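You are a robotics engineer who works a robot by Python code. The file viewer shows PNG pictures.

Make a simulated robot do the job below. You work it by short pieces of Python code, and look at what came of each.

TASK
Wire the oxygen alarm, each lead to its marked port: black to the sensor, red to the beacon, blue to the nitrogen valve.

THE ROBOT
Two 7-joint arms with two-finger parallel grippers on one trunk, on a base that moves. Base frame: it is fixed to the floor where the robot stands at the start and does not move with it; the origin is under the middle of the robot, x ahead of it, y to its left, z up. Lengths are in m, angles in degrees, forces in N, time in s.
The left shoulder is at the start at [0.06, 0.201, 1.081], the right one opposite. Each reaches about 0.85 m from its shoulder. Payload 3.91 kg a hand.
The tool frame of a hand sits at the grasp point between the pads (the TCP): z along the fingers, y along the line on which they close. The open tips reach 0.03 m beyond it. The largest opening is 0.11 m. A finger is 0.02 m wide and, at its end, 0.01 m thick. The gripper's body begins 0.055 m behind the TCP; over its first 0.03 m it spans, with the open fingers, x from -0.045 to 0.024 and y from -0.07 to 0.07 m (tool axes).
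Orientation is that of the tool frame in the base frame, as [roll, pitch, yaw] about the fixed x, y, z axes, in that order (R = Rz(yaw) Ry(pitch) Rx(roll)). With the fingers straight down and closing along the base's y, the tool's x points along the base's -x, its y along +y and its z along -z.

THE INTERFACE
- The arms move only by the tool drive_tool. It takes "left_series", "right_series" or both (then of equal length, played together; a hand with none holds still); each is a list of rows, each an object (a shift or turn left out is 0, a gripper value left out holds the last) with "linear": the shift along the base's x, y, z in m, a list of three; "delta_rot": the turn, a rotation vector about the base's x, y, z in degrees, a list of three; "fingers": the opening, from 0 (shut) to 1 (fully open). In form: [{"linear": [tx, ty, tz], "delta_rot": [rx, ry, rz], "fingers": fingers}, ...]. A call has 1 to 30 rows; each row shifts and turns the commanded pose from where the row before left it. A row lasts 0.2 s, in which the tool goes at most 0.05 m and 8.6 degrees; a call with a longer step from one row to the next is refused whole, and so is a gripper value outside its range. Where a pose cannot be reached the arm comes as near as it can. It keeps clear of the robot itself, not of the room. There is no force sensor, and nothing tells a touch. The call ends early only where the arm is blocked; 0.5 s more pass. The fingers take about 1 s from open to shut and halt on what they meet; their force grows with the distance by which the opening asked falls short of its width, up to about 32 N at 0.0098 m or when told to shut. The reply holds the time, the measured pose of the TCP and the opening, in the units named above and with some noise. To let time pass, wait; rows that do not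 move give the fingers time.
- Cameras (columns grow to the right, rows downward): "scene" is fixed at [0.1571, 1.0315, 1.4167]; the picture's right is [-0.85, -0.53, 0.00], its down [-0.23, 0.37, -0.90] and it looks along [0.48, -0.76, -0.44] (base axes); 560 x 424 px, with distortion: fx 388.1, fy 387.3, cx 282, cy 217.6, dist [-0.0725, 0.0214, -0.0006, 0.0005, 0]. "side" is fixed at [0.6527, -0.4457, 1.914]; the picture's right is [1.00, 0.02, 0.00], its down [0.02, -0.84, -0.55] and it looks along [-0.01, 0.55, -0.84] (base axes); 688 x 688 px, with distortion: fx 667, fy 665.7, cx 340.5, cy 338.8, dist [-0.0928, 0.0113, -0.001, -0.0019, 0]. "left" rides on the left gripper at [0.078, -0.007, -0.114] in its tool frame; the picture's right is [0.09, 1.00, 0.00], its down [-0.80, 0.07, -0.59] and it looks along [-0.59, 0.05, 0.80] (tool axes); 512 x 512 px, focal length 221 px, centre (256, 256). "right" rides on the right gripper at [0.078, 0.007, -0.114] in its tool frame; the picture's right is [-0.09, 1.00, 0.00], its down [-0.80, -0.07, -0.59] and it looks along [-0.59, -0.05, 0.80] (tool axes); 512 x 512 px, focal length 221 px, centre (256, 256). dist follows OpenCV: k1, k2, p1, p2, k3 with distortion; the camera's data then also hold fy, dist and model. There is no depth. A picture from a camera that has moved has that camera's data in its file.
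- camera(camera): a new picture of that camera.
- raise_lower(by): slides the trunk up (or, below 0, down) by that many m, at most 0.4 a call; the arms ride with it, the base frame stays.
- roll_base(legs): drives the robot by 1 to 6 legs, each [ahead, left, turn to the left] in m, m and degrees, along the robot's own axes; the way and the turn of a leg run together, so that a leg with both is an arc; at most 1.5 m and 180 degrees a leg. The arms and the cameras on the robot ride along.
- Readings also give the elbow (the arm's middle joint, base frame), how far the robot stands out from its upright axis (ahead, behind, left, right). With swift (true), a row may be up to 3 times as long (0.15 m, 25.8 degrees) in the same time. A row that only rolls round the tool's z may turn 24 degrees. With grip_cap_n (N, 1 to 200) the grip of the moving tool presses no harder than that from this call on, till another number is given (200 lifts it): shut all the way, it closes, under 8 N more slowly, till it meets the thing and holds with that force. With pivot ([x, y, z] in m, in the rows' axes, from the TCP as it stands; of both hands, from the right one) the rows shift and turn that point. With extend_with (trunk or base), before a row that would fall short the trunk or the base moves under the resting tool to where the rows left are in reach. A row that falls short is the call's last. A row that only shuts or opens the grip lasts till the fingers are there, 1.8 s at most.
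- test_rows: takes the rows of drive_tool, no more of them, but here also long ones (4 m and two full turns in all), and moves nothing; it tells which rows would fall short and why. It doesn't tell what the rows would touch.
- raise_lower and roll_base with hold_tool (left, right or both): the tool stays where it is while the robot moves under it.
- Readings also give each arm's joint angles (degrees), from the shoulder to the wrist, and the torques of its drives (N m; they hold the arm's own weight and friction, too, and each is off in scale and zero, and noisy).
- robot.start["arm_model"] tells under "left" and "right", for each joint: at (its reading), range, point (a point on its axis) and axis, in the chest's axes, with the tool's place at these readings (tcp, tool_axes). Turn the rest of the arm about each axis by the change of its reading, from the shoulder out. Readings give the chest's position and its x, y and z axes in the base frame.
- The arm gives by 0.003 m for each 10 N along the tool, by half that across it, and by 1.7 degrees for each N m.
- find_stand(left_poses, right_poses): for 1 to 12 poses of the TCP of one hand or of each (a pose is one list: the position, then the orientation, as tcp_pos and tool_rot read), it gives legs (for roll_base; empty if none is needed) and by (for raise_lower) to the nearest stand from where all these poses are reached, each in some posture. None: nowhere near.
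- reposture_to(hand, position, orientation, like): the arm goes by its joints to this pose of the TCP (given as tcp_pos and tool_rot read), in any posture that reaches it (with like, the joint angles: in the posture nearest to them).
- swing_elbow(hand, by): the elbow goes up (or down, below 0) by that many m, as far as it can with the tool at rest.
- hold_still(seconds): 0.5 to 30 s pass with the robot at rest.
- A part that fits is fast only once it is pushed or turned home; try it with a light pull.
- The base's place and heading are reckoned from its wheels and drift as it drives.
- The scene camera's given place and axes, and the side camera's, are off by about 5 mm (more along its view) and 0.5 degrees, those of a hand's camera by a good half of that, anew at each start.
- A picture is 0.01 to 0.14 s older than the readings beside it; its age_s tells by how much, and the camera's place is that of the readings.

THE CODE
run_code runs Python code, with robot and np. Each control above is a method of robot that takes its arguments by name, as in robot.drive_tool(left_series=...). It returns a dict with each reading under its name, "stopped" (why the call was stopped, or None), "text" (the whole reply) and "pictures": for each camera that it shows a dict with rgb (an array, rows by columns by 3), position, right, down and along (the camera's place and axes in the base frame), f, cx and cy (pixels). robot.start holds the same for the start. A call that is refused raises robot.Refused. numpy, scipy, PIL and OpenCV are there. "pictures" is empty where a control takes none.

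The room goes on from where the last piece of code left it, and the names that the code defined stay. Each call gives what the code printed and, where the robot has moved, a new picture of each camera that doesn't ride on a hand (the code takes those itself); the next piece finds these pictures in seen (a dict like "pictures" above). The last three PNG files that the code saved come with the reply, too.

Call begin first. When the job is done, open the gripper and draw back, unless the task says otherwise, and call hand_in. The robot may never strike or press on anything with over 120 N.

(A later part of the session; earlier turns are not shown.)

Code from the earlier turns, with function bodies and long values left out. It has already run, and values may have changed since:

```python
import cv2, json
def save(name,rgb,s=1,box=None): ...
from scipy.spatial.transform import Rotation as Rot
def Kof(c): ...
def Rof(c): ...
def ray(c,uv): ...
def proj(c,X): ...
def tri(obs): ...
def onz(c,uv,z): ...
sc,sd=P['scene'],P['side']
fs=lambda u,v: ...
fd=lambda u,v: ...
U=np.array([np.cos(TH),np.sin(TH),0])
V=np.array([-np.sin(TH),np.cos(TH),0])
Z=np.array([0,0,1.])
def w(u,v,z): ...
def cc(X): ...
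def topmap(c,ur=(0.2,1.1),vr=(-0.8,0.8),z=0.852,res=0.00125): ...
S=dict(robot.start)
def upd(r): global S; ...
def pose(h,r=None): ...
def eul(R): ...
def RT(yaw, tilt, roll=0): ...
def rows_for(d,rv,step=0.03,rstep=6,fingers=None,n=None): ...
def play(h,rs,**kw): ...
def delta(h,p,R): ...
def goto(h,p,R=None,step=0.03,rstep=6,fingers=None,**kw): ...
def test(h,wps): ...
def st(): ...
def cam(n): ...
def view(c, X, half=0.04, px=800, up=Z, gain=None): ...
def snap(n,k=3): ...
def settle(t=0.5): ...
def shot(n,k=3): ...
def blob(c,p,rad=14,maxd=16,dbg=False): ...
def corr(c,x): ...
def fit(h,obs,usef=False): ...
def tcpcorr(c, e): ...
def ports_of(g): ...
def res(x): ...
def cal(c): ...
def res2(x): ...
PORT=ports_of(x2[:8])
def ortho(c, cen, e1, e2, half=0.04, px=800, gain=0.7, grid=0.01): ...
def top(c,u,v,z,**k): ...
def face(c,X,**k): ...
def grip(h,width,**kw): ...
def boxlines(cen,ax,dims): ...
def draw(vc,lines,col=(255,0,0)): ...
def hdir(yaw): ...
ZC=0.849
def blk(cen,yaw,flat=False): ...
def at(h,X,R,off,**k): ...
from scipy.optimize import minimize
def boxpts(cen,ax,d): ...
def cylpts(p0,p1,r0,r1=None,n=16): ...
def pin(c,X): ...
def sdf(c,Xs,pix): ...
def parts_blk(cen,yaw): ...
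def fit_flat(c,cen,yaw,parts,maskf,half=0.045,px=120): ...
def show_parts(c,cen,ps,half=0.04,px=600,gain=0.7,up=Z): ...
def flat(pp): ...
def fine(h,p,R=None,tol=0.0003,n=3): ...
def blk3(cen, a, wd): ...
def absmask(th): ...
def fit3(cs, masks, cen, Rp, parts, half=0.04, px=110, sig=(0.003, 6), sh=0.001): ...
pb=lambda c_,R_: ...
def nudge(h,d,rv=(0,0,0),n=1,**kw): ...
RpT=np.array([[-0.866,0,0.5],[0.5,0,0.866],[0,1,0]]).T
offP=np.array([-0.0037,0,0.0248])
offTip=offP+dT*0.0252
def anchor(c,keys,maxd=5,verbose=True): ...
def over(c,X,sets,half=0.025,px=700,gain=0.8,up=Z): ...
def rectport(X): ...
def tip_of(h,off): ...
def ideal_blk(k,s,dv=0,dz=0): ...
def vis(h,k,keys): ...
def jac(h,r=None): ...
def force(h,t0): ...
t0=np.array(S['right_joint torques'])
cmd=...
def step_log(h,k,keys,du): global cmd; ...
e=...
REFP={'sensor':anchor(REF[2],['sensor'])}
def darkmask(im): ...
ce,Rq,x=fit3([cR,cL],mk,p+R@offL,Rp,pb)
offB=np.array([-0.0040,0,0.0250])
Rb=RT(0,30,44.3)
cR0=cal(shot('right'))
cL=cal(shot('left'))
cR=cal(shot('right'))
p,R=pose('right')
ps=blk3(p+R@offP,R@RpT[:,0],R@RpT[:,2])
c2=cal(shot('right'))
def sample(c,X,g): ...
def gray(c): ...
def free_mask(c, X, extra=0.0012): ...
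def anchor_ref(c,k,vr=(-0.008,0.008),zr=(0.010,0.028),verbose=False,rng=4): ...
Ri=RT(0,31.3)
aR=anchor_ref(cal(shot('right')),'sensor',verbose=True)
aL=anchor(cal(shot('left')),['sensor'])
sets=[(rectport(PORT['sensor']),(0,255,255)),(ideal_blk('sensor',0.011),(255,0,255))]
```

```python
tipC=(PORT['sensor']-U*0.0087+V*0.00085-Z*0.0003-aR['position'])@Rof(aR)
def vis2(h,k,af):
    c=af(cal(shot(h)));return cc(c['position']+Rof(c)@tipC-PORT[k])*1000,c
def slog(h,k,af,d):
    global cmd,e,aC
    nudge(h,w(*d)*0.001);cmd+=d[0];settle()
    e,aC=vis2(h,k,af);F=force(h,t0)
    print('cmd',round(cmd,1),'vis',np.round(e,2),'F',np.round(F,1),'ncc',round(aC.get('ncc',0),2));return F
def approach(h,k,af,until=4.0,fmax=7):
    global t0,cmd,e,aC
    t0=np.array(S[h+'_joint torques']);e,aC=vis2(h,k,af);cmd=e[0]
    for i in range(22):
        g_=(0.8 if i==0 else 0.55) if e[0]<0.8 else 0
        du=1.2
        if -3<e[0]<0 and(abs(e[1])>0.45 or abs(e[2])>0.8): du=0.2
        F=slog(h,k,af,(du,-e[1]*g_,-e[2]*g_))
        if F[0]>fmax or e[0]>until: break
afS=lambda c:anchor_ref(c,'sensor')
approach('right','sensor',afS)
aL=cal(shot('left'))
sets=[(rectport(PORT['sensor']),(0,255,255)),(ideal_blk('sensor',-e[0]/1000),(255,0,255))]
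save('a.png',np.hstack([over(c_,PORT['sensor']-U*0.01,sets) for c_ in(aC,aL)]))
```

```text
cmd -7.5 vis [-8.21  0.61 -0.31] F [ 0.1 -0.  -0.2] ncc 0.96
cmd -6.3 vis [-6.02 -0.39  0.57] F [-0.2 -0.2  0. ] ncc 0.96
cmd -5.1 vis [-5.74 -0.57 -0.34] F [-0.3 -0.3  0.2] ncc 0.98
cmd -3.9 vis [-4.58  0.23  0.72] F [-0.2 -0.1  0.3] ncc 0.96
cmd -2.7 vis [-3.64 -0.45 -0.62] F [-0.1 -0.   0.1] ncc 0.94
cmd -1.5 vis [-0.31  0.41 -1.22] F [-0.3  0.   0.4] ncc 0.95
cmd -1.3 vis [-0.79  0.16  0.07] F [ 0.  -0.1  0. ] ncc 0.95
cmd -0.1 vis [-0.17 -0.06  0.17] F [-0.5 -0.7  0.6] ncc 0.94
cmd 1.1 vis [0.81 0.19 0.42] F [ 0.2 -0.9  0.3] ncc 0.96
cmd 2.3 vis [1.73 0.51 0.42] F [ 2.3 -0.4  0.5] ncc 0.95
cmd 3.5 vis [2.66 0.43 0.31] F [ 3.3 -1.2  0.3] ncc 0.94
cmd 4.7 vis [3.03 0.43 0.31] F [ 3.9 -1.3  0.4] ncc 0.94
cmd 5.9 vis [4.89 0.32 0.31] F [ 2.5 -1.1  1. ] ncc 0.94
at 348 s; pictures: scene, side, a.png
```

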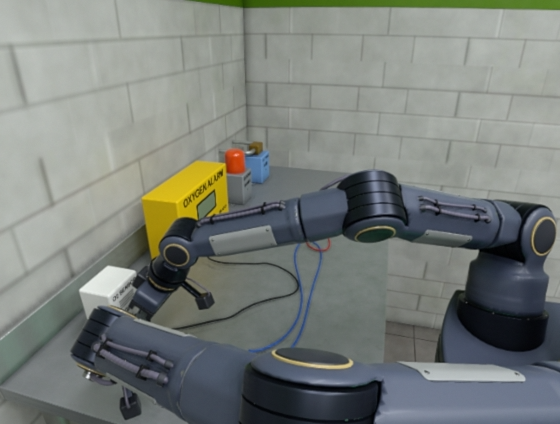

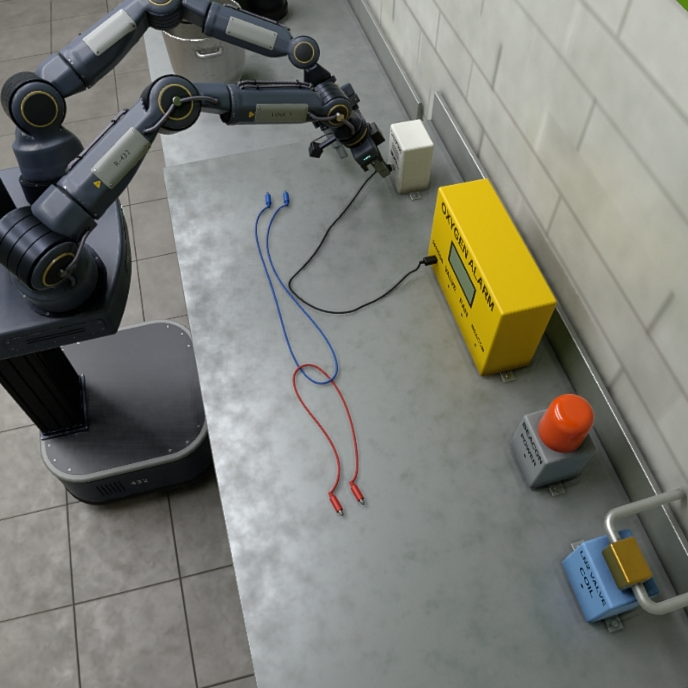

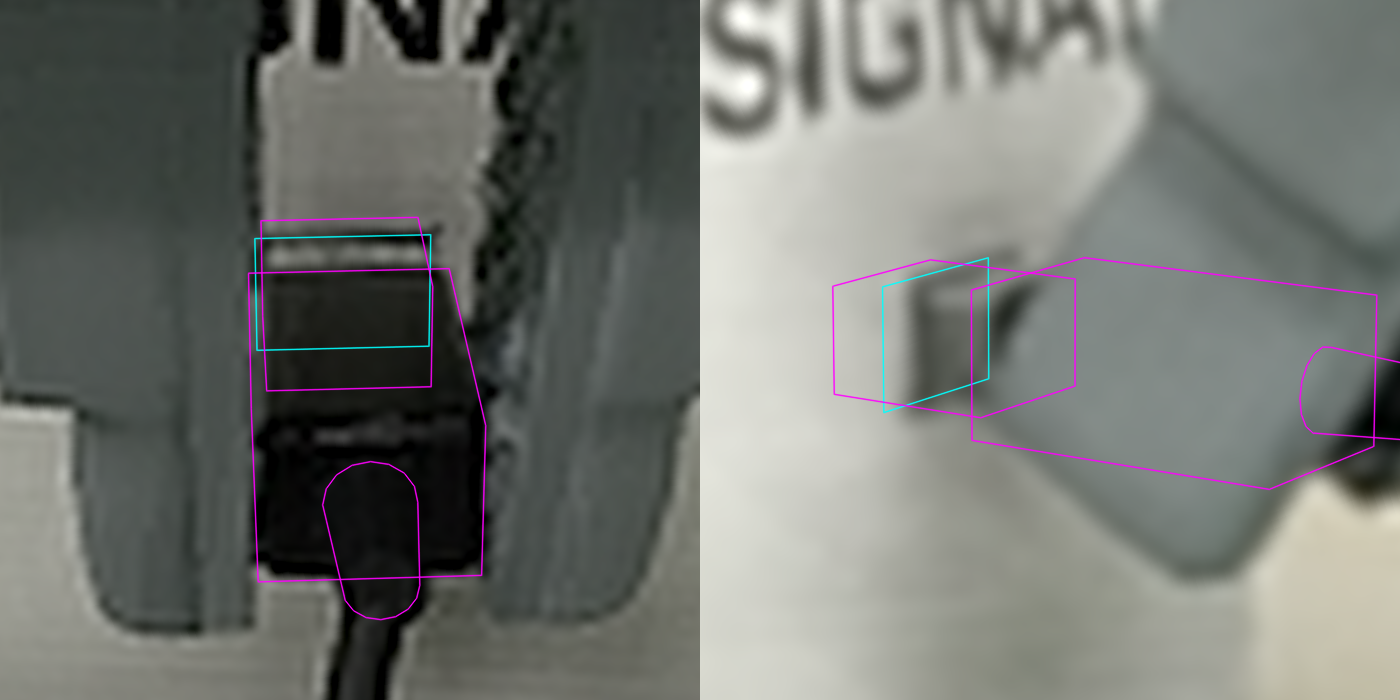

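```python
def push_home(h,k,af,fmax=19,n=20):
    for i in range(n):
        F=slog(h,k,af,(1.2,0,0))
        if F[0]>fmax: break
    return e[0]
def pull_test(h,k,af,pull=-3.5,fseat=14):
    d0=e[0];F=slog(h,k,af,(-3.5,0,0))
    for i in range(9):
        F=slog(h,k,af,(-1.0,0,0))
        if F[0]<pull or e[0]<d0-1.5: break
    print('pulled: moved',round(d0-e[0],2),'at',F[0])
    for i in range(9):
        F=slog(h,k,af,(2.0,0,0))
        if F[0]>fseat: break
    print('reseated',round(e[0]-d0,2))
    for i in range(8):
        if F[0]<4: break
        F=slog(h,k,af,(-1.5,0,0))
d=push_home('right','sensor',afS)
if d>11:
    pull_test('right','sensor',afS)
    grip('right',0.028);p,R=pose('right');goto('right',p+w(-0.015,0,0.03),None,step=0.008);settle()
aR2=anchor_ref(cal(shot('right')),'sensor',vr=(-0.012,0.012),verbose=True);aL=anchor_ref(cal(shot('left')),'sensor',vr=(0.0,0.03),verbose=True)
sets=[(ideal_blk('sensor',-0.013)[:2],(255,0,255))]
save('a.png',np.hstack([over(c_,PORT['sensor']-U*0.01,sets,px=600) for c_ in(aR2,aL)]))
```

```text
cmd 7.1 vis [5.18 0.37 0.29] F [ 4.5 -1.1  0.5] ncc 0.94
cmd 8.3 vis [5.78 0.34 0.28] F [ 6.  -1.1  0.3] ncc 0.95
cmd 9.5 vis [6.11 0.33 0.3 ] F [ 7.2 -1.  -0.1] ncc 0.96
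cmd 10.7 vis [7.41 0.36 0.21] F [ 8.9 -0.5  0.2] ncc 0.96
cmd 11.9 vis [7.4  0.42 0.37] F [10.8 -1.1  0.4] ncc 0.96
cmd 13.1 vis [8.87 0.43 0.6 ] F [ 8.5 -1.2  0.5] ncc 0.95
cmd 14.3 vis [9.91 0.43 0.35] F [ 8.6 -0.   0.1] ncc 0.95
cmd 15.5 vis [11.11  0.47  0.45] F [ 8.9 -0.6  0. ] ncc 0.95
cmd 16.7 vis [11.15  0.46  0.46] F [10.2  0.2 -0.4] ncc 0.95
cmd 17.9 vis [12.12  0.34  0.14] F [13.7 -0.5 -0.8] ncc 0.95
cmd 19.1 vis [11.48  0.41  0.44] F [17.4  0.2 -1.2] ncc 0.95
cmd 20.3 vis [12.32  0.42  0.02] F [22.2  1.2 -1.7] ncc 0.95
cmd 16.8 vis [11.57  0.51  0.36] F [14.5 -0.3 -0.7] ncc 0.95
cmd 15.8 vis [11.52  0.4   0.45] F [10.8 -1.4  0.5] ncc 0.95
cmd 14.8 vis [11.    0.44  0.64] F [ 5.1 -1.1  0.9] ncc 0.95
cmd 13.8 vis [11.94  0.41  0.32] F [ 2.1 -1.8  1.2] ncc 0.95
cmd 12.8 vis [10.85  0.47  0.68] F [-0.7 -2.9  1.3] ncc 0.95
cmd 11.8 vis [12.77  0.33 -0.05] F [-4.1 -2.3  1.7] ncc 0.95
pulled: moved -0.44 at -4.119354378749541
cmd 13.8 vis [12.49  0.31  0.05] F [ 1.7 -2.2  0.6] ncc 0.95
cmd 15.8 vis [12.3   0.36  0.12] F [ 8.  -2.   0.4] ncc 0.95
cmd 17.8 vis [11.8   0.39  0.26] F [14.  -1.  -0.2] ncc 0.95
cmd 19.8 vis [12.6   0.35 -0.13] F [20.3 -1.1 -0.6] ncc 0.95
reseated 0.27
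cmd 18.3 vis [11.73  0.42  0.32] F [14.5 -0.9  0.2] ncc 0.95
cmd 16.8 vis [11.74  0.4   0.37] F [10.9 -1.4  0.3] ncc 0.95
cmd 15.3 vis [11.37  0.42  0.51] F [ 7.6 -0.8  0.3] ncc 0.95
cmd 13.8 vis [12.04  0.36  0.3 ] F [ 2.1 -1.9  0.8] ncc 0.92
anchor_ref [-1.38  0.13] ncc 0.945 4575
anchor_ref [2.77 0.32] ncc 0.814 4817
at 374 s; pictures: scene, side, a.png
```

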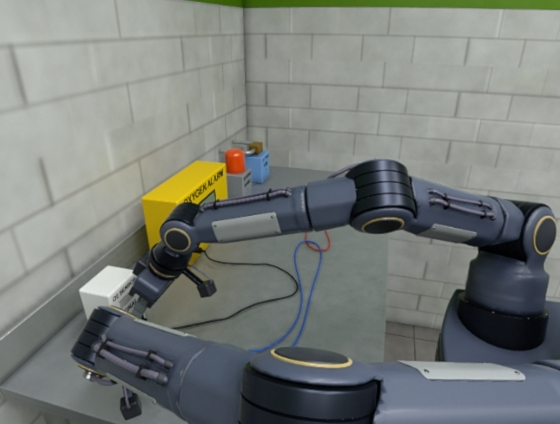

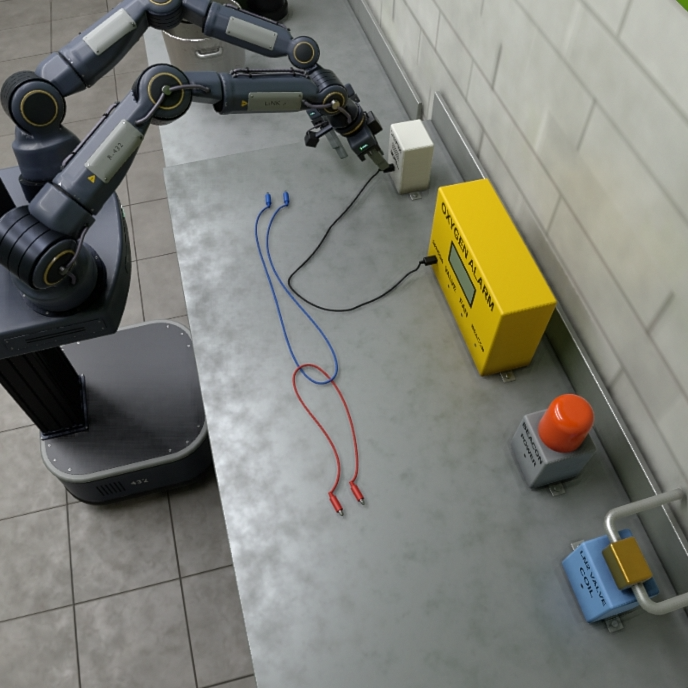

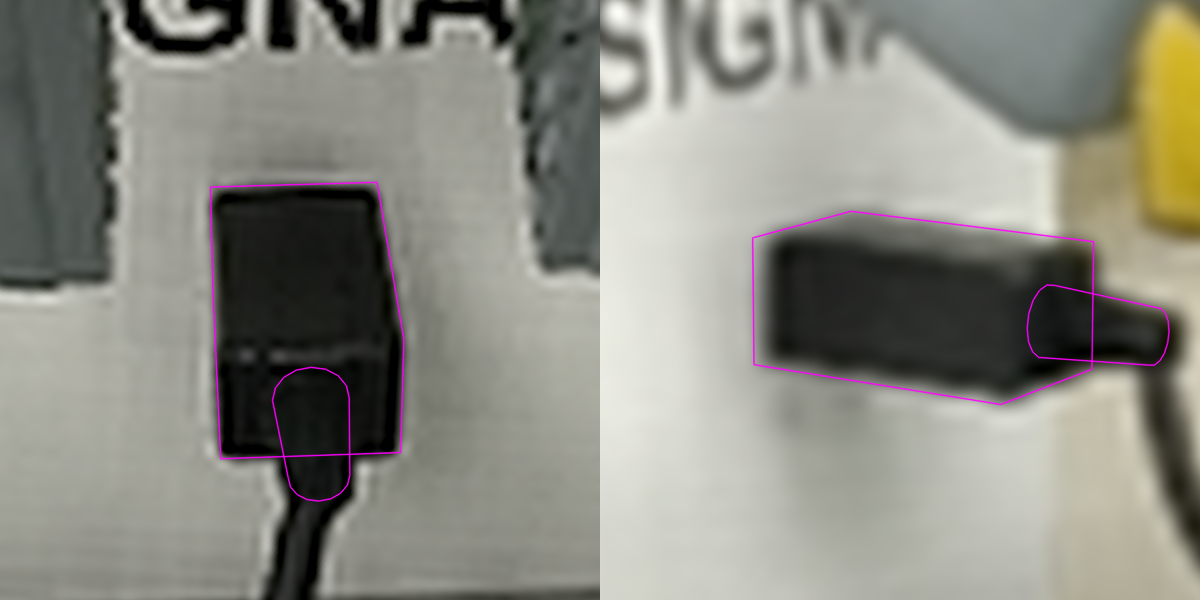

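```python
p,R=pose('right');goto('right',p+w(-0.04,0,0.06),None)
goto('left',w(0.78,0.57,0.99),RT(-45,35))
goto('right',w(0.62,0.24,1.05),RT(0,25))
goto('left',w(0.62,0.60,1.05),RT(0,25),fingers=0.03/0.11)
print('wall/floor',[cc(onz(sc,uv,0.0)) for uv in[(390,321),(480,338),(540,350)]])
print('wall/counter',[cc(onz(sc,uv,0.85)) for uv in[(275,167),(388,177)]])
upd(robot.roll_base(legs=[[0,-0.55,0],[0.04,0,0]]));st()
print('base uv',cc(np.r_[S['robot x, y, heading'][:2],0]))
```

```text
wall/floor [array([ 0.312 , -0.7682,  0.    ]), array([-0.1443, -0.7483,  0.    ]), array([-0.4263, -0.7292,  0.    ])]
wall/counter [array([ 0.9199, -0.6624,  0.85  ]), array([ 0.4226, -0.665 ,  0.85  ])]
left uvz [0.6645 0.0486 1.0511] z [ 0.4273 -0.004  -0.9041] y [ 0.006   1.     -0.0016] grip 0.0298 q [-16.1, 17.5, -3.7, 108.9, -38.2, 37.7, 35.6] elbow [0.3299 0.162  1.3898]
right uvz [ 0.6625 -0.3092  1.0521] z [ 0.4242  0.0023 -0.9056] y [0.0048 1.     0.0047] grip 0.0277 q [-65.4, 36.1, -73.6, 109.1, 26.9, 34.6, -19.7] elbow [ 0.3139 -0.2478  1.3992]
t 385.3 base [0.1962, -0.0699, 16.9] trunk [-0.525, 0.065] out [0.515, 0.287, 0.352, 0.294]
base uv [ 0.1674 -0.1239  0.    ]
at 385 s; pictures: scene, side
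```

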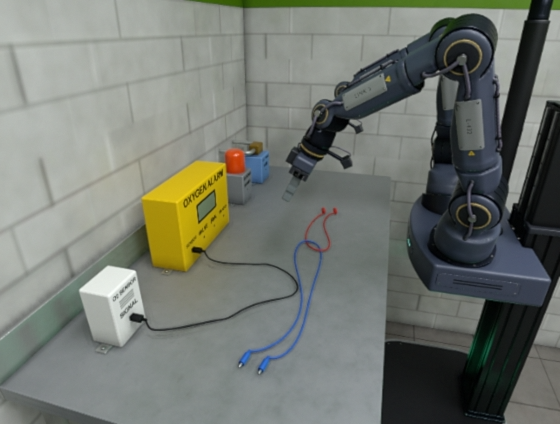

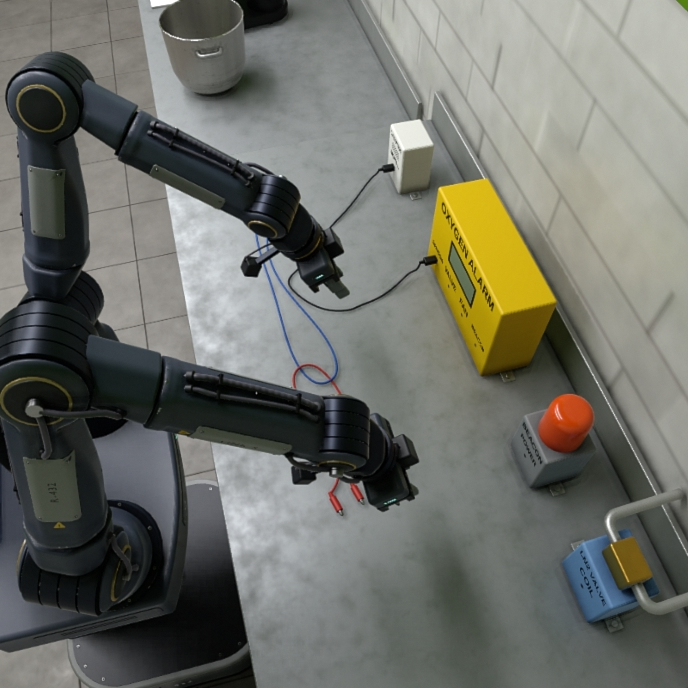

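```python
def relocate(cs,keys):
    for k in keys:
        ob=[(c_,blob(c_,proj(c_,PORT[k])[0],maxd=12)) for c_ in cs if (PORT[k]-c_['position'])@c_['along']>0.05]
        ob=[(c_,b[0]) for c_,b in ob if b]
        if len(ob)>=2:
            X,er=tri(ob);print(k,len(ob),cc(X),np.round(cc(X-PORT[k])*1000,1),er);NEW[k]=X
NEW={};RL=[];RR=[]
for (u,v,z,yw,tl) in [(0.78,0.08,0.96,-20,35),(0.83,0.0,0.98,-5,30),(0.845,-0.047,0.915,0,30)]:
    goto('left',w(u,v,z),RT(yw,tl),fingers=1);settle();RL.append(cal(shot('left')))
goto('left',w(0.78,0.0,0.97),RT(0,30));goto('left',w(0.68,0.08,1.04),RT(0,25))
for (u,v,z,yw,tl) in [(0.80,-0.20,0.95,-25,35),(0.82,-0.29,0.97,5,30),(0.845,-0.272,0.915,0,30)]:
    goto('right',w(u,v,z),RT(yw,tl),fingers=1);settle();RR.append(cal(shot('right')))
relocate(RL,['VALVE','FAN','BEACON']);relocate(RR,['beacon','valve'])
goto('right',w(0.74,-0.27,0.98),RT(0,25))
goto('right',w(0.62,-0.25,0.91),RT(0,35));settle();r1=cal(shot('right'))
goto('right',w(0.605,-0.29,0.905),RT(-78,0));settle();r2=cal(shot('right'))
save('a.png',np.hstack([view(r1,w(0.605,-0.25,0.855),0.04,700,gain=0.8)['rgb'],top(r2,0.605,-0.25,0.855,half=0.04,px=700,gain=0.8)]))
save('b.png',np.hstack([face(RL[2],NEW['BEACON']+Z*0.015,half=0.06,px=500,gain=1),face(RR[2],NEW['beacon']+Z*0.015,half=0.06,px=500,gain=1)]));st()
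```

```text
goto residual right [ 0.001  -0.0024  0.0032] [0.  0.  0.1]
VALVE 3 [0.9024 0.089  0.8932] [ 3.3 -3.6 -0.7] [0.0004, 0.0013, 0.0017]
FAN 3 [0.9026 0.0188 0.893 ] [ 3.4 -4.  -0.8] [0.0004, 0.0012, 0.0016]
BEACON 3 [ 0.9029 -0.0516  0.8929] [ 3.6 -4.7 -1. ] [0.0005, 0.001, 0.0015]
beacon 3 [ 0.9017 -0.2757  0.8936] [ 2.  -3.7 -0.3] [0.0002, 0.0005, 0.0006]
valve 2 [ 0.9036 -0.4987  0.8926] [ 3.5 -6.7 -1.3] [0.0001, 0.0001]
left uvz [0.681  0.0804 1.0391] z [ 0.4242  0.0005 -0.9056] y [-0.0045  1.     -0.0016] grip 0.1095 q [-17.3, 19.5, -12.0, 106.7, -31.6, 34.1, 25.9] elbow [0.3377 0.1556 1.3924]
right uvz [ 0.6038 -0.2891  0.9045] z [ 0.0079 -0.0037 -1.    ] y [0.9788 0.2045 0.007 ] grip 0.1097 q [-56.0, 67.5, -74.2, 110.0, 56.6, 54.0, 38.5] elbow [ 0.4051 -0.1269  1.2916]
t 408.4 base [0.1961, -0.0699, 16.9] trunk [-0.525, 0.065] out [0.532, 0.287, 0.343, 0.298]
at 408 s; pictures: scene, side, a.png, b.png
```

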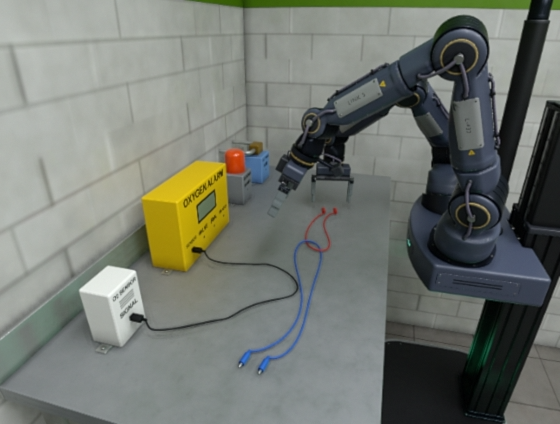

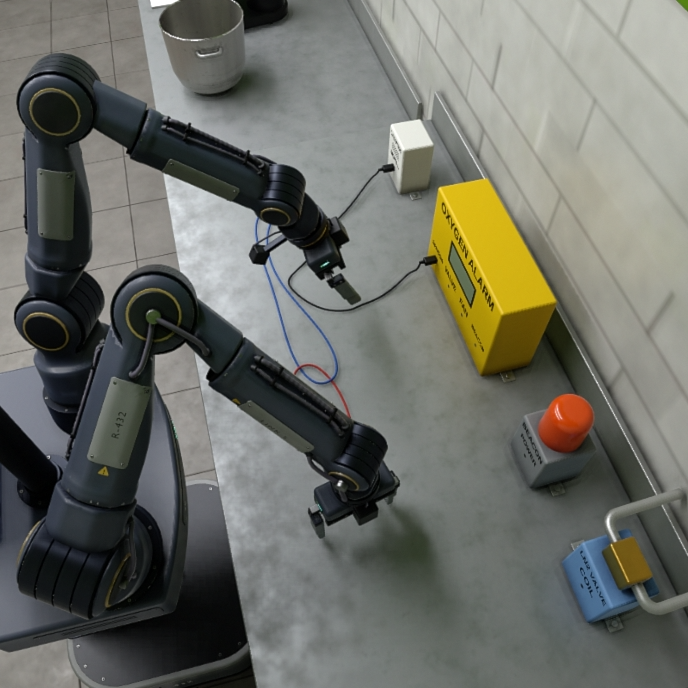

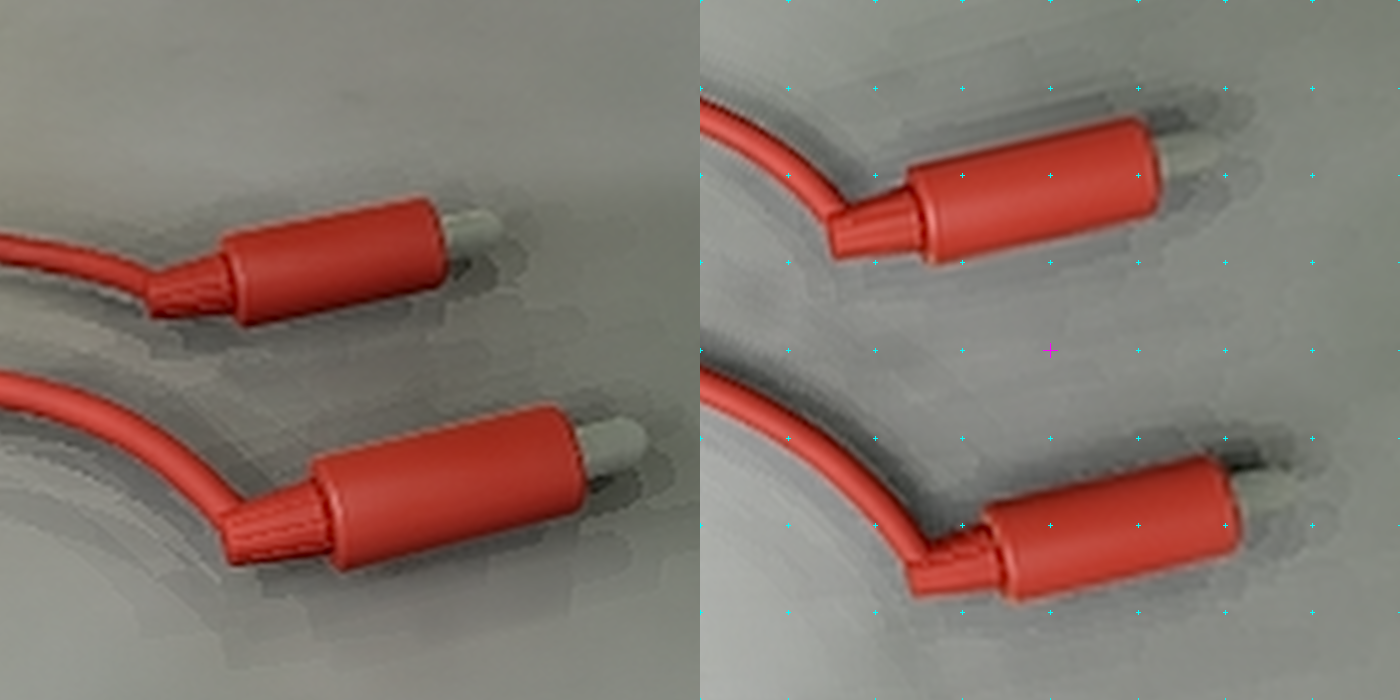

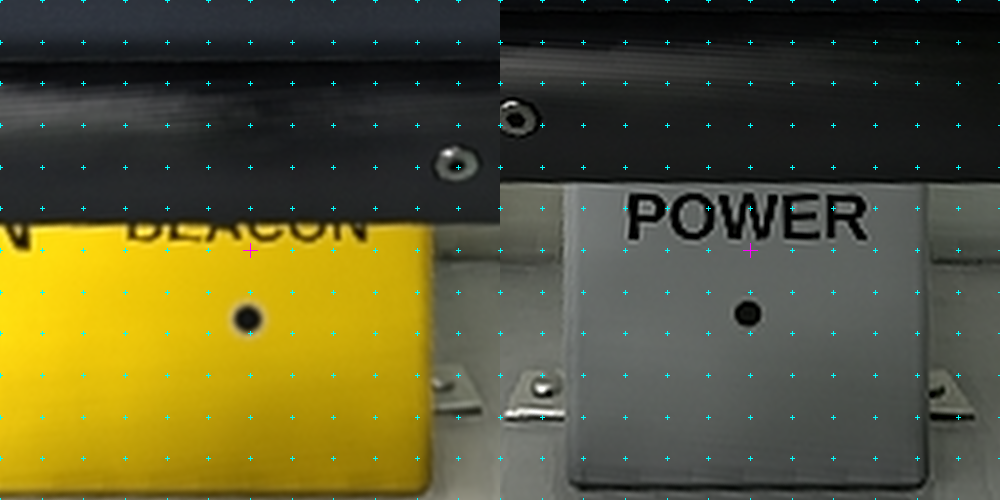

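```python
sh=NEW['beacon']-PORT['beacon']
for k in('VALVE','FAN','BEACON'): PORT[k]=PORT[k]+w(0.0025,-0.004,-0.0003)
PORT['SENSOR']=PORT['SENSOR']+w(0.0025,-0.004,-0.0003)
PORT['beacon']=NEW['beacon'];PORT['valve']=NEW['valve']
REFP['beacon']=anchor(RR[2],['beacon'])
def rnd3(cen,a): return [cylpts(cen-a*0.013,cen+a*0.013,0.0055),cylpts(cen-a*0.013,cen-a*0.023,0.0039,0.0025),np.vstack([cylpts(cen+a*0.013,cen+a*0.0195,0.00275),cylpts(cen+a*0.021,cen+a*0.022,0.002,0.0005)])]
def parts_rnd(cen,yaw):
    p_=rnd3(cen,hdir(yaw));return p_[:2],p_[2]
def redmask(im): return np.clip(((im[...,0]-im[...,1])/(im[...,0]+im[...,1]+20)-0.22)/0.2+0.5,0,1)
def bluemask(im): return np.clip(((im[...,2]-im[...,0])/(im[...,2]+im[...,0]+20)-0.2)/0.2+0.5,0,1)
out=[]
for c_ in(r1,r2):
    cen,yaw=fit_flat(c_,w(0.623,-0.248,ZC+0.0055),-78,parts_rnd,redmask,half=0.03);print(cc(cen),yaw)
    out.append(show_parts(c_,cen,flat(parts_rnd(cen,yaw)),half=0.03,px=450))
TILT=30
def grasp_off(tilt,back=0.0215,clear=0.001,r=0.0055,L=0.026):
    # place of the plug's middle in the tool frame: the low finger corner is `back` behind the shoulder
    t=np.radians(tilt);d=np.array([-np.cos(t),0,np.sin(t)]);n=np.array([-np.sin(t),0,-np.cos(t)])
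    B=np.array([0.01,0,0.03]);return B+d*(back-L/2)+n*(r-clear),d
offR,dT=grasp_off(TILT);print(offR)
goto('right',pose('right')[0]+Z*0.03,None,fingers=0.026/0.11)
Rg=RT(yaw,TILT);at('right',cen+Z*0.03,Rg,offR);settle()
c=cal(shot('right'));cen,yaw=fit_flat(c,cen,yaw,parts_rnd,redmask,half=0.03);print(cc(cen),yaw)
out.append(show_parts(c,cen,flat(parts_rnd(cen,yaw)),half=0.03,px=450));save('a.png',np.hstack(out));st()
```

```text
anchor right ['beacon'] shift [ 0.0271 -0.5118  0.1537] res [-0.01  0.  ]
[ 0.6222 -0.2491  0.8545] -77.16621049867906
[ 0.6232 -0.2476  0.8545] -77.43518378962399
[0.0004 0.     0.0304]
[ 0.6245 -0.2484  0.8545] -77.66304902493485
left uvz [0.6805 0.0803 1.0384] z [ 0.4242  0.0005 -0.9056] y [-0.0045  1.     -0.0016] grip 0.1095 q [-17.3, 19.5, -12.0, 106.5, -31.5, 34.3, 25.8] elbow [0.3404 0.1547 1.3901]
right uvz [ 0.619  -0.2345  0.9092] z [ 0.1133 -0.487  -0.866 ] y [0.9757 0.219  0.0045] grip 0.0256 q [-74.3, 90.9, -79.9, 101.7, 45.4, 56.3, 67.3] elbow [ 0.3234 -0.0174  1.1847]
t 412.1 base [0.1961, -0.0699, 16.9] trunk [-0.525, 0.065] out [0.532, 0.287, 0.344, 0.288]
at 412 s; pictures: scene, side, a.png
```

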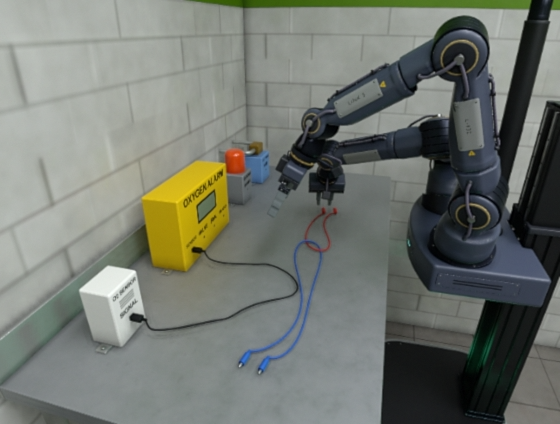

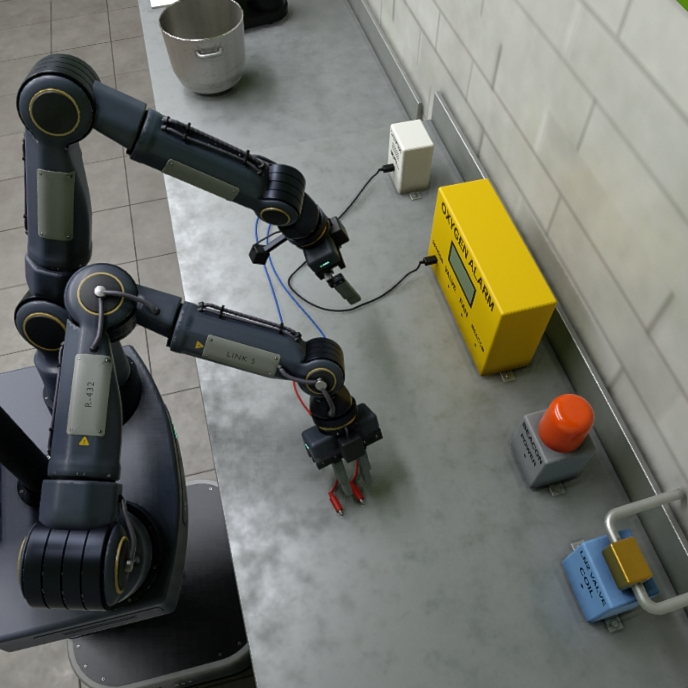

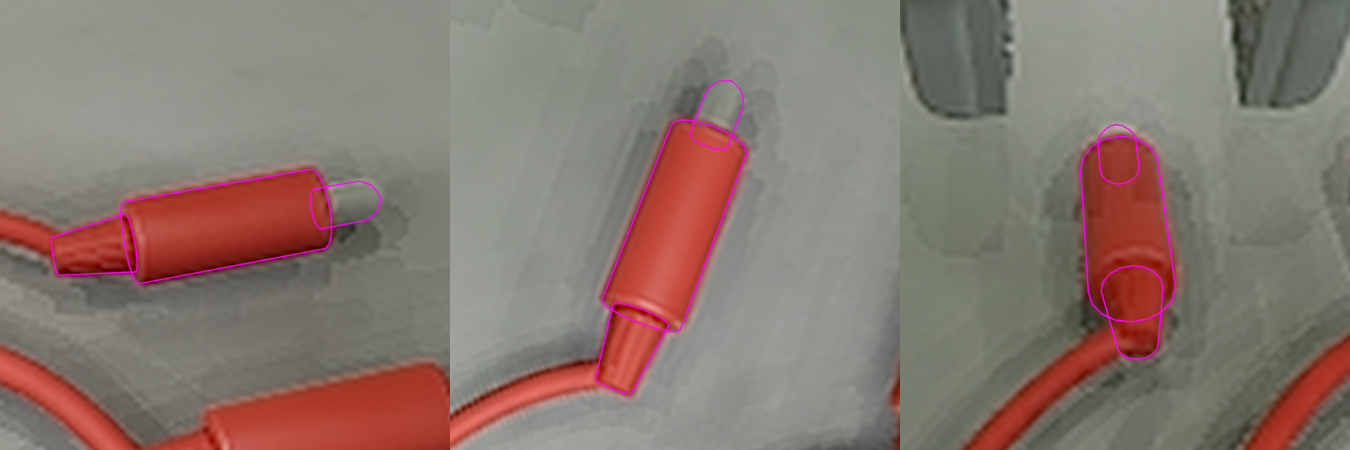

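```python
r=upd(robot.swing_elbow(hand='right',by=0.18));st()
def down_to_touch(h,cen,Rg,off,back=0.0008):
    global t0
    at(h,cen+Z*0.004,Rg,off,step=0.006);fine(h,cen+Z*0.004-Rg@off,Rg,tol=0.0006,n=2);settle()
    t0=np.array(S[h+'_joint torques']);zc=0
    for i in range(9):
        nudge(h,-Z*0.001);zc+=1;F=force(h,t0);p,R=pose(h);zl=(p+R@[0.01,0,0.03])[2]
        print(zc,'corner z',round(zl,4),'F',np.round(F,1))
        if F[2]<-2.5: break
    for i in range(4):
        nudge(h,Z*back);F=force(h,t0);p,R=pose(h);print('up corner z',round((p+R@[0.01,0,0.03])[2],4),'F',np.round(F,1))
        if F[2]>-0.8: break
Rg=RT(yaw,TILT);at('right',cen+Z*0.015,Rg,offR);settle()
c=cal(shot('right'));cen,yaw=fit_flat(c,cen,yaw,parts_rnd,redmask,half=0.03);print(cc(cen),yaw)
Rg=RT(yaw,TILT);down_to_touch('right',cen,Rg,offR);settle()
c=cal(shot('right'));cen2,yaw2=fit_flat(c,cen,yaw,parts_rnd,redmask,half=0.03);p,R=pose('right');print(R.T@(cen2-p),yaw2,offR)
save('a.png',show_parts(c,cen,flat(parts_rnd(cen2,yaw2)),half=0.035,px=600))
```

```text
left uvz [0.6804 0.0802 1.0385] z [ 0.4258  0.0005 -0.9048] y [-0.0045  1.     -0.0016] grip 0.1095 q [-17.3, 19.5, -12.0, 106.6, -31.6, 34.2, 25.8] elbow [0.3385 0.1552 1.3939]
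right uvz [ 0.6192 -0.2351  0.9087] z [ 0.1145 -0.4883 -0.8651] y [0.9759 0.2181 0.006 ] grip 0.0256 q [-53.6, 57.7, -37.3, 101.7, -22.1, 46.8, 120.6] elbow [ 0.4005 -0.1709  1.3286]
t 414.0 base [0.1961, -0.0699, 16.9] trunk [-0.525, 0.065] out [0.532, 0.287, 0.344, 0.297]
[ 0.6236 -0.2495  0.8545] -77.52182604923595
1 corner z 0.853 F [-0.2  0.3 -1.1]
2 corner z 0.8514 F [ 0.2  0.3 -0.7]
3 corner z 0.8508 F [-0.1  0.2 -0.5]
4 corner z 0.85 F [-0.7  1.3 -1.4]
5 corner z 0.85 F [-0.   1.  -6.4]
up corner z 0.85 F [-0.6  1.8 -1.3]
up corner z 0.85 F [-0.1  1.5 -2.9]
up corner z 0.8512 F [-0.4  0.5  0.3]
[0.0007 0.0002 0.0316] -77.86585973813874 [0.0004 0.     0.0304]
at 422 s; pictures: scene, side, a.png
```

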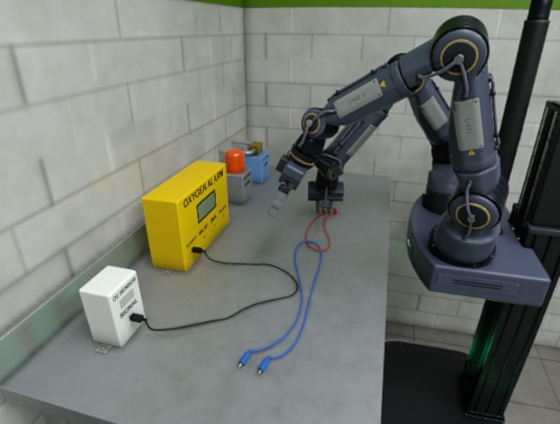

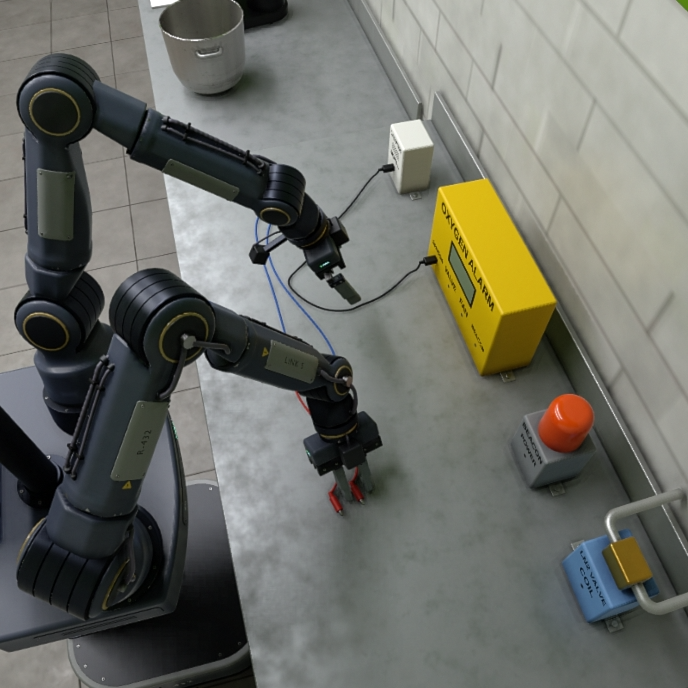

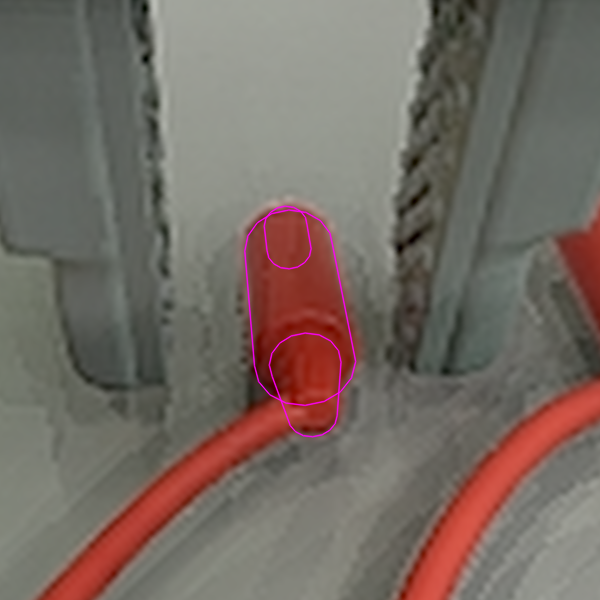

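```python
ZC=0.850
nudge('right',-hdir(yaw)*0.001-Z*0.0003)
grip('right',0,grip_cap_n=200);settle();print(S['right_grip_width'])
c0=cal(shot('right'));cen2,yaw2=fit_flat(c0,np.r_[cen[:2],ZC+0.0055],yaw,parts_rnd,redmask,half=0.03);p,R=pose('right');offP=R.T@(cen2-p);print(offP,yaw2)
goto('right',p+Z*0.04,None,step=0.01)
Ri=RT(0,TILT);offTip=offP+dT*0.022
goto('left',w(0.70,0.16,1.04),RT(-20,25),fingers=0.07/0.11)
at('right',w(0.72,-0.22,0.905),RT(-35,TILT),offTip,step=0.015,rstep=4)
at('right',w(0.82,-0.10,0.905),Ri,offTip,step=0.015,rstep=4)
at('right',PORT['BEACON']-U*0.025,Ri,offTip,step=0.012);settle()
st();cR=cal(shot('right'));p,R=pose('right')
save('a.png',over(cR,p+R@offP,[(rnd3(p+R@offP,R@dT),(255,0,255))],half=0.04))
```

```text
0.0101
[0.0024 0.0011 0.03  ] -79.69523426563934
left uvz [0.6998 0.1604 1.0408] z [ 0.3939 -0.1396 -0.9085] y [0.3406 0.9402 0.0032] grip 0.0697 q [8.6, 19.2, 0.9, 98.1, -12.1, 38.3, -24.0] elbow [0.3428 0.2041 1.3764]
right uvz [ 0.8399 -0.0524  0.9199] z [ 0.5045  0.0044 -0.8634] y [-0.0061  1.      0.0015] grip 0.0101 q [-30.8, 71.1, -7.4, 56.0, -37.7, 40.0, 50.3] elbow [ 0.5068 -0.2074  1.2399]
t 434.6 base [0.1961, -0.0699, 16.9] trunk [-0.525, 0.065] out [0.694, 0.287, 0.39, 0.295]
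at 435 s; pictures: scene, side, a.png
```

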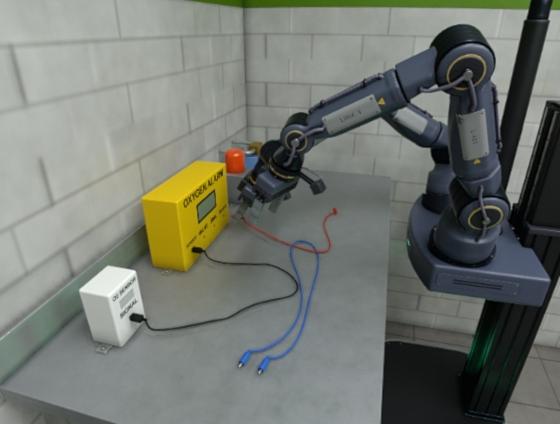

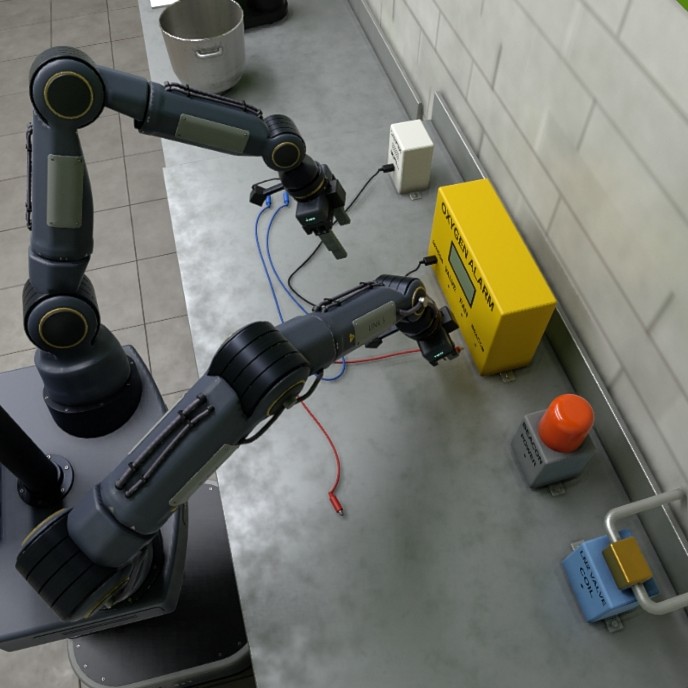

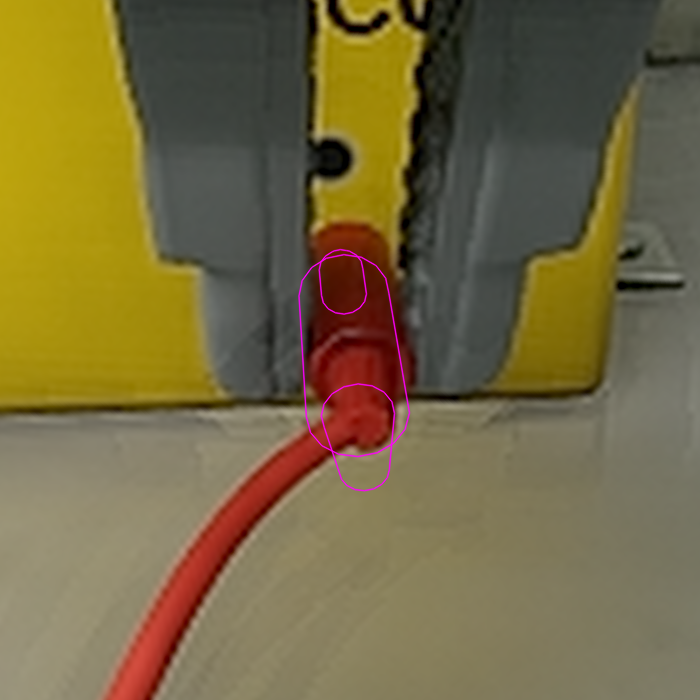

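```python
goto('left',w(0.77,0.09,0.97),RT(-50,40))
goto('left',w(0.812,0.04,0.917),RT(-58,42),step=0.015);settle()
aL=anchor(cal(shot('left')),['BEACON','FAN'],maxd=7);aR=anchor(cal(shot('right')),['VALVE','FAN'],maxd=7)
p,R=pose('right')
sets=[(rnd3(p+R@offP,R@dT),(255,0,255))]
save('a.png',np.hstack([over(c_,p+R@offP+U*0.012,sets,half=0.04) for c_ in(aR,aL)]))
save('b.png',show_parts(c0,cen2,flat(parts_rnd(cen2,yaw2)),half=0.035,px=500));st()
```

```text
anchor left ['BEACON'] shift [0.4356 0.3398 0.087 ] res [0.01 0.  ]
anchor right ['FAN'] shift [-0.4422 -0.2031 -1.1584] res [-0.01 -0.02]
left uvz [0.8108 0.0394 0.9161] z [ 0.3535 -0.5635 -0.7466] y [0.8487 0.5289 0.0026] grip 0.0697 q [23.7, 54.4, 25.8, 76.6, -1.8, 33.6, -72.0] elbow [0.4854 0.2471 1.2278]
right uvz [ 0.8399 -0.0524  0.9199] z [ 0.5045  0.0044 -0.8634] y [-0.0061  1.      0.0015] grip 0.0101 q [-30.9, 71.0, -7.4, 56.2, -37.7, 40.0, 50.3] elbow [ 0.5068 -0.2074  1.2399]
t 438.3 base [0.1961, -0.0699, 16.9] trunk [-0.525, 0.065] out [0.694, 0.287, 0.451, 0.295]
at 438 s; pictures: scene, side, a.png, b.png
```

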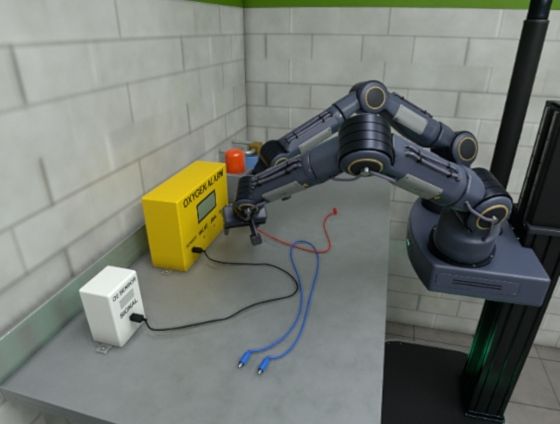

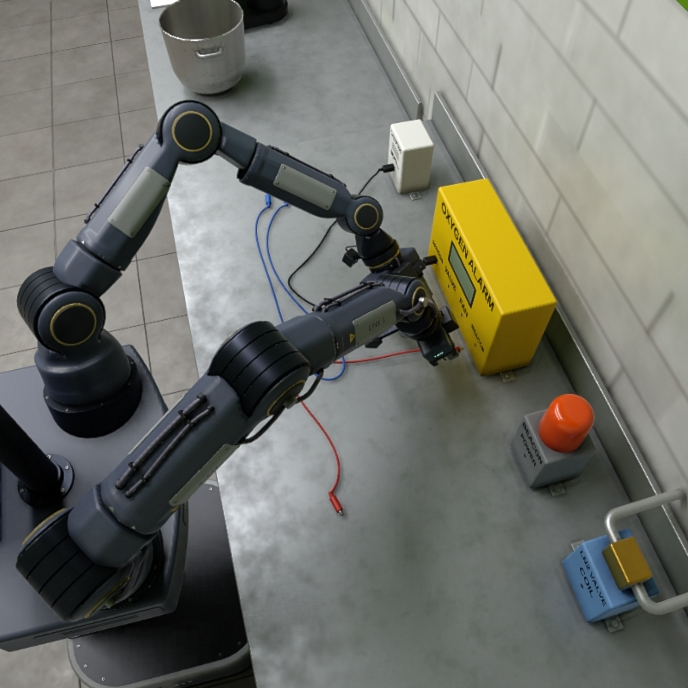

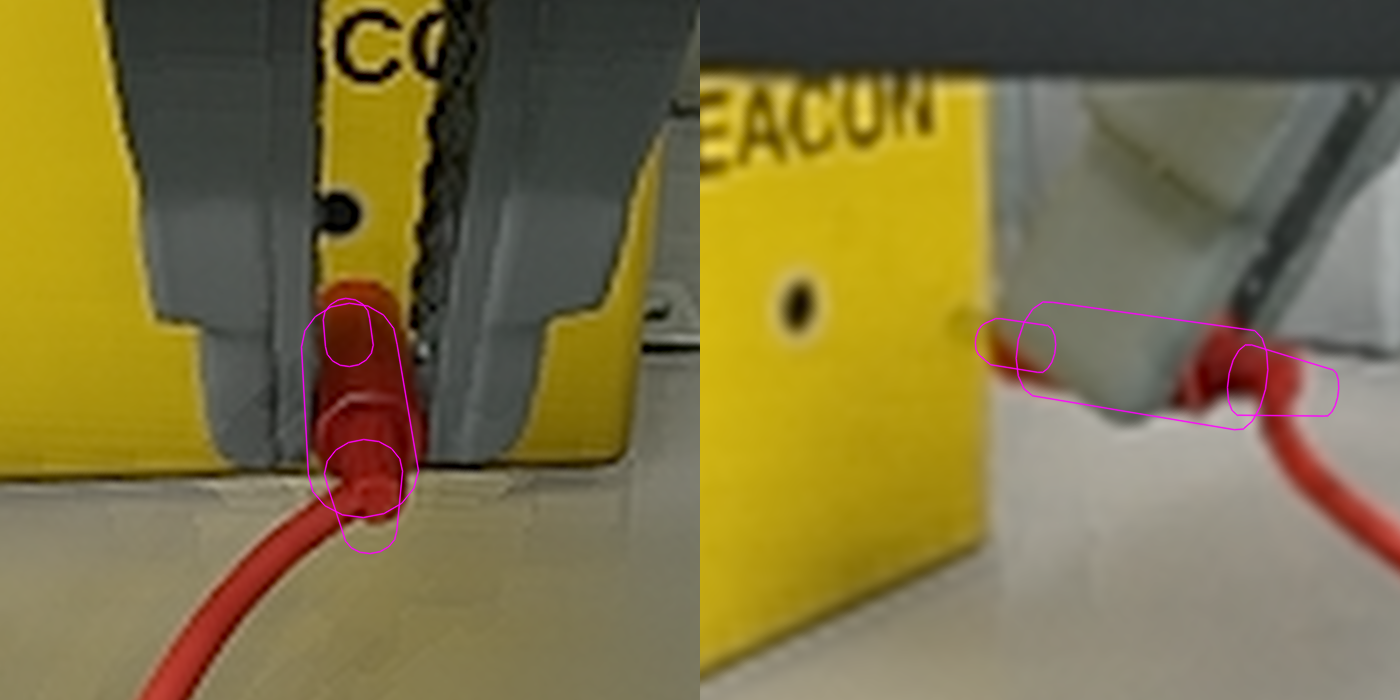

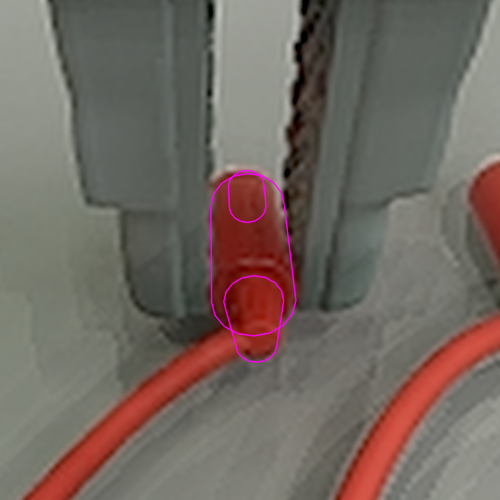

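```python
def camtool(c):
    p,R=c['tcp'];return R.T@(c['position']-p),np.degrees(Rot.from_matrix(R.T@Rof(c)).as_rotvec())
for n_,c_ in [('c',c),('c0',c0),('cR',cR),('r1',r1),('r2',r2),('RR0',RR[0]),('RR2',RR[2])]: print(n_,*camtool(c_))
print(offP,c0['tcp'][1].T@(cen2-c0['tcp'][0]),dT,cc(cen2))
for c_ in(c0,cR):
    p,R=c_['tcp'];print(pin(c_,np.array([p+R@offP,p+R@[0.01,0,0.03],p+R@(offP-dT*0.023)])))
print(pin(c0,np.array([cen2,cen2-hdir(yaw2)*0.023])))
save('a.png',np.hstack([c0['rgb'][170:290,190:310],cR['rgb'][170:290,190:310]]),6)
```

```text
c [ 0.0814  0.011  -0.11  ] [-27.4854 -30.0963  91.4763]
c0 [ 0.082   0.011  -0.1104] [-27.4094 -30.0634  91.3145]
cR [ 0.0782  0.0096 -0.1113] [-27.4049 -29.9202  91.3133]
r1 [ 0.0815  0.0104 -0.111 ] [-27.5473 -30.182   91.2435]
r2 [ 0.0809  0.0109 -0.1107] [-27.4861 -30.0906  91.4675]
RR0 [ 0.0797  0.0088 -0.1108] [-27.525  -30.1201  91.4171]
RR2 [ 0.0798  0.0108 -0.1105] [-27.4967 -29.9751  91.365 ]
[0.0024 0.0011 0.03  ] [0.0024 0.0011 0.03  ] [-0.866  0.     0.5  ] [ 0.6243 -0.246   0.8555]
[[252.1912 230.2967]
 [249.582  220.9305]
 [248.8733 211.763 ]]
[[253.3076 225.1612]
 [250.7131 215.5473]
 [250.1717 205.5883]]
[[252.1912 230.2967]
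 [250.3042 211.5631]]
at 438 s; pictures: a.png
```

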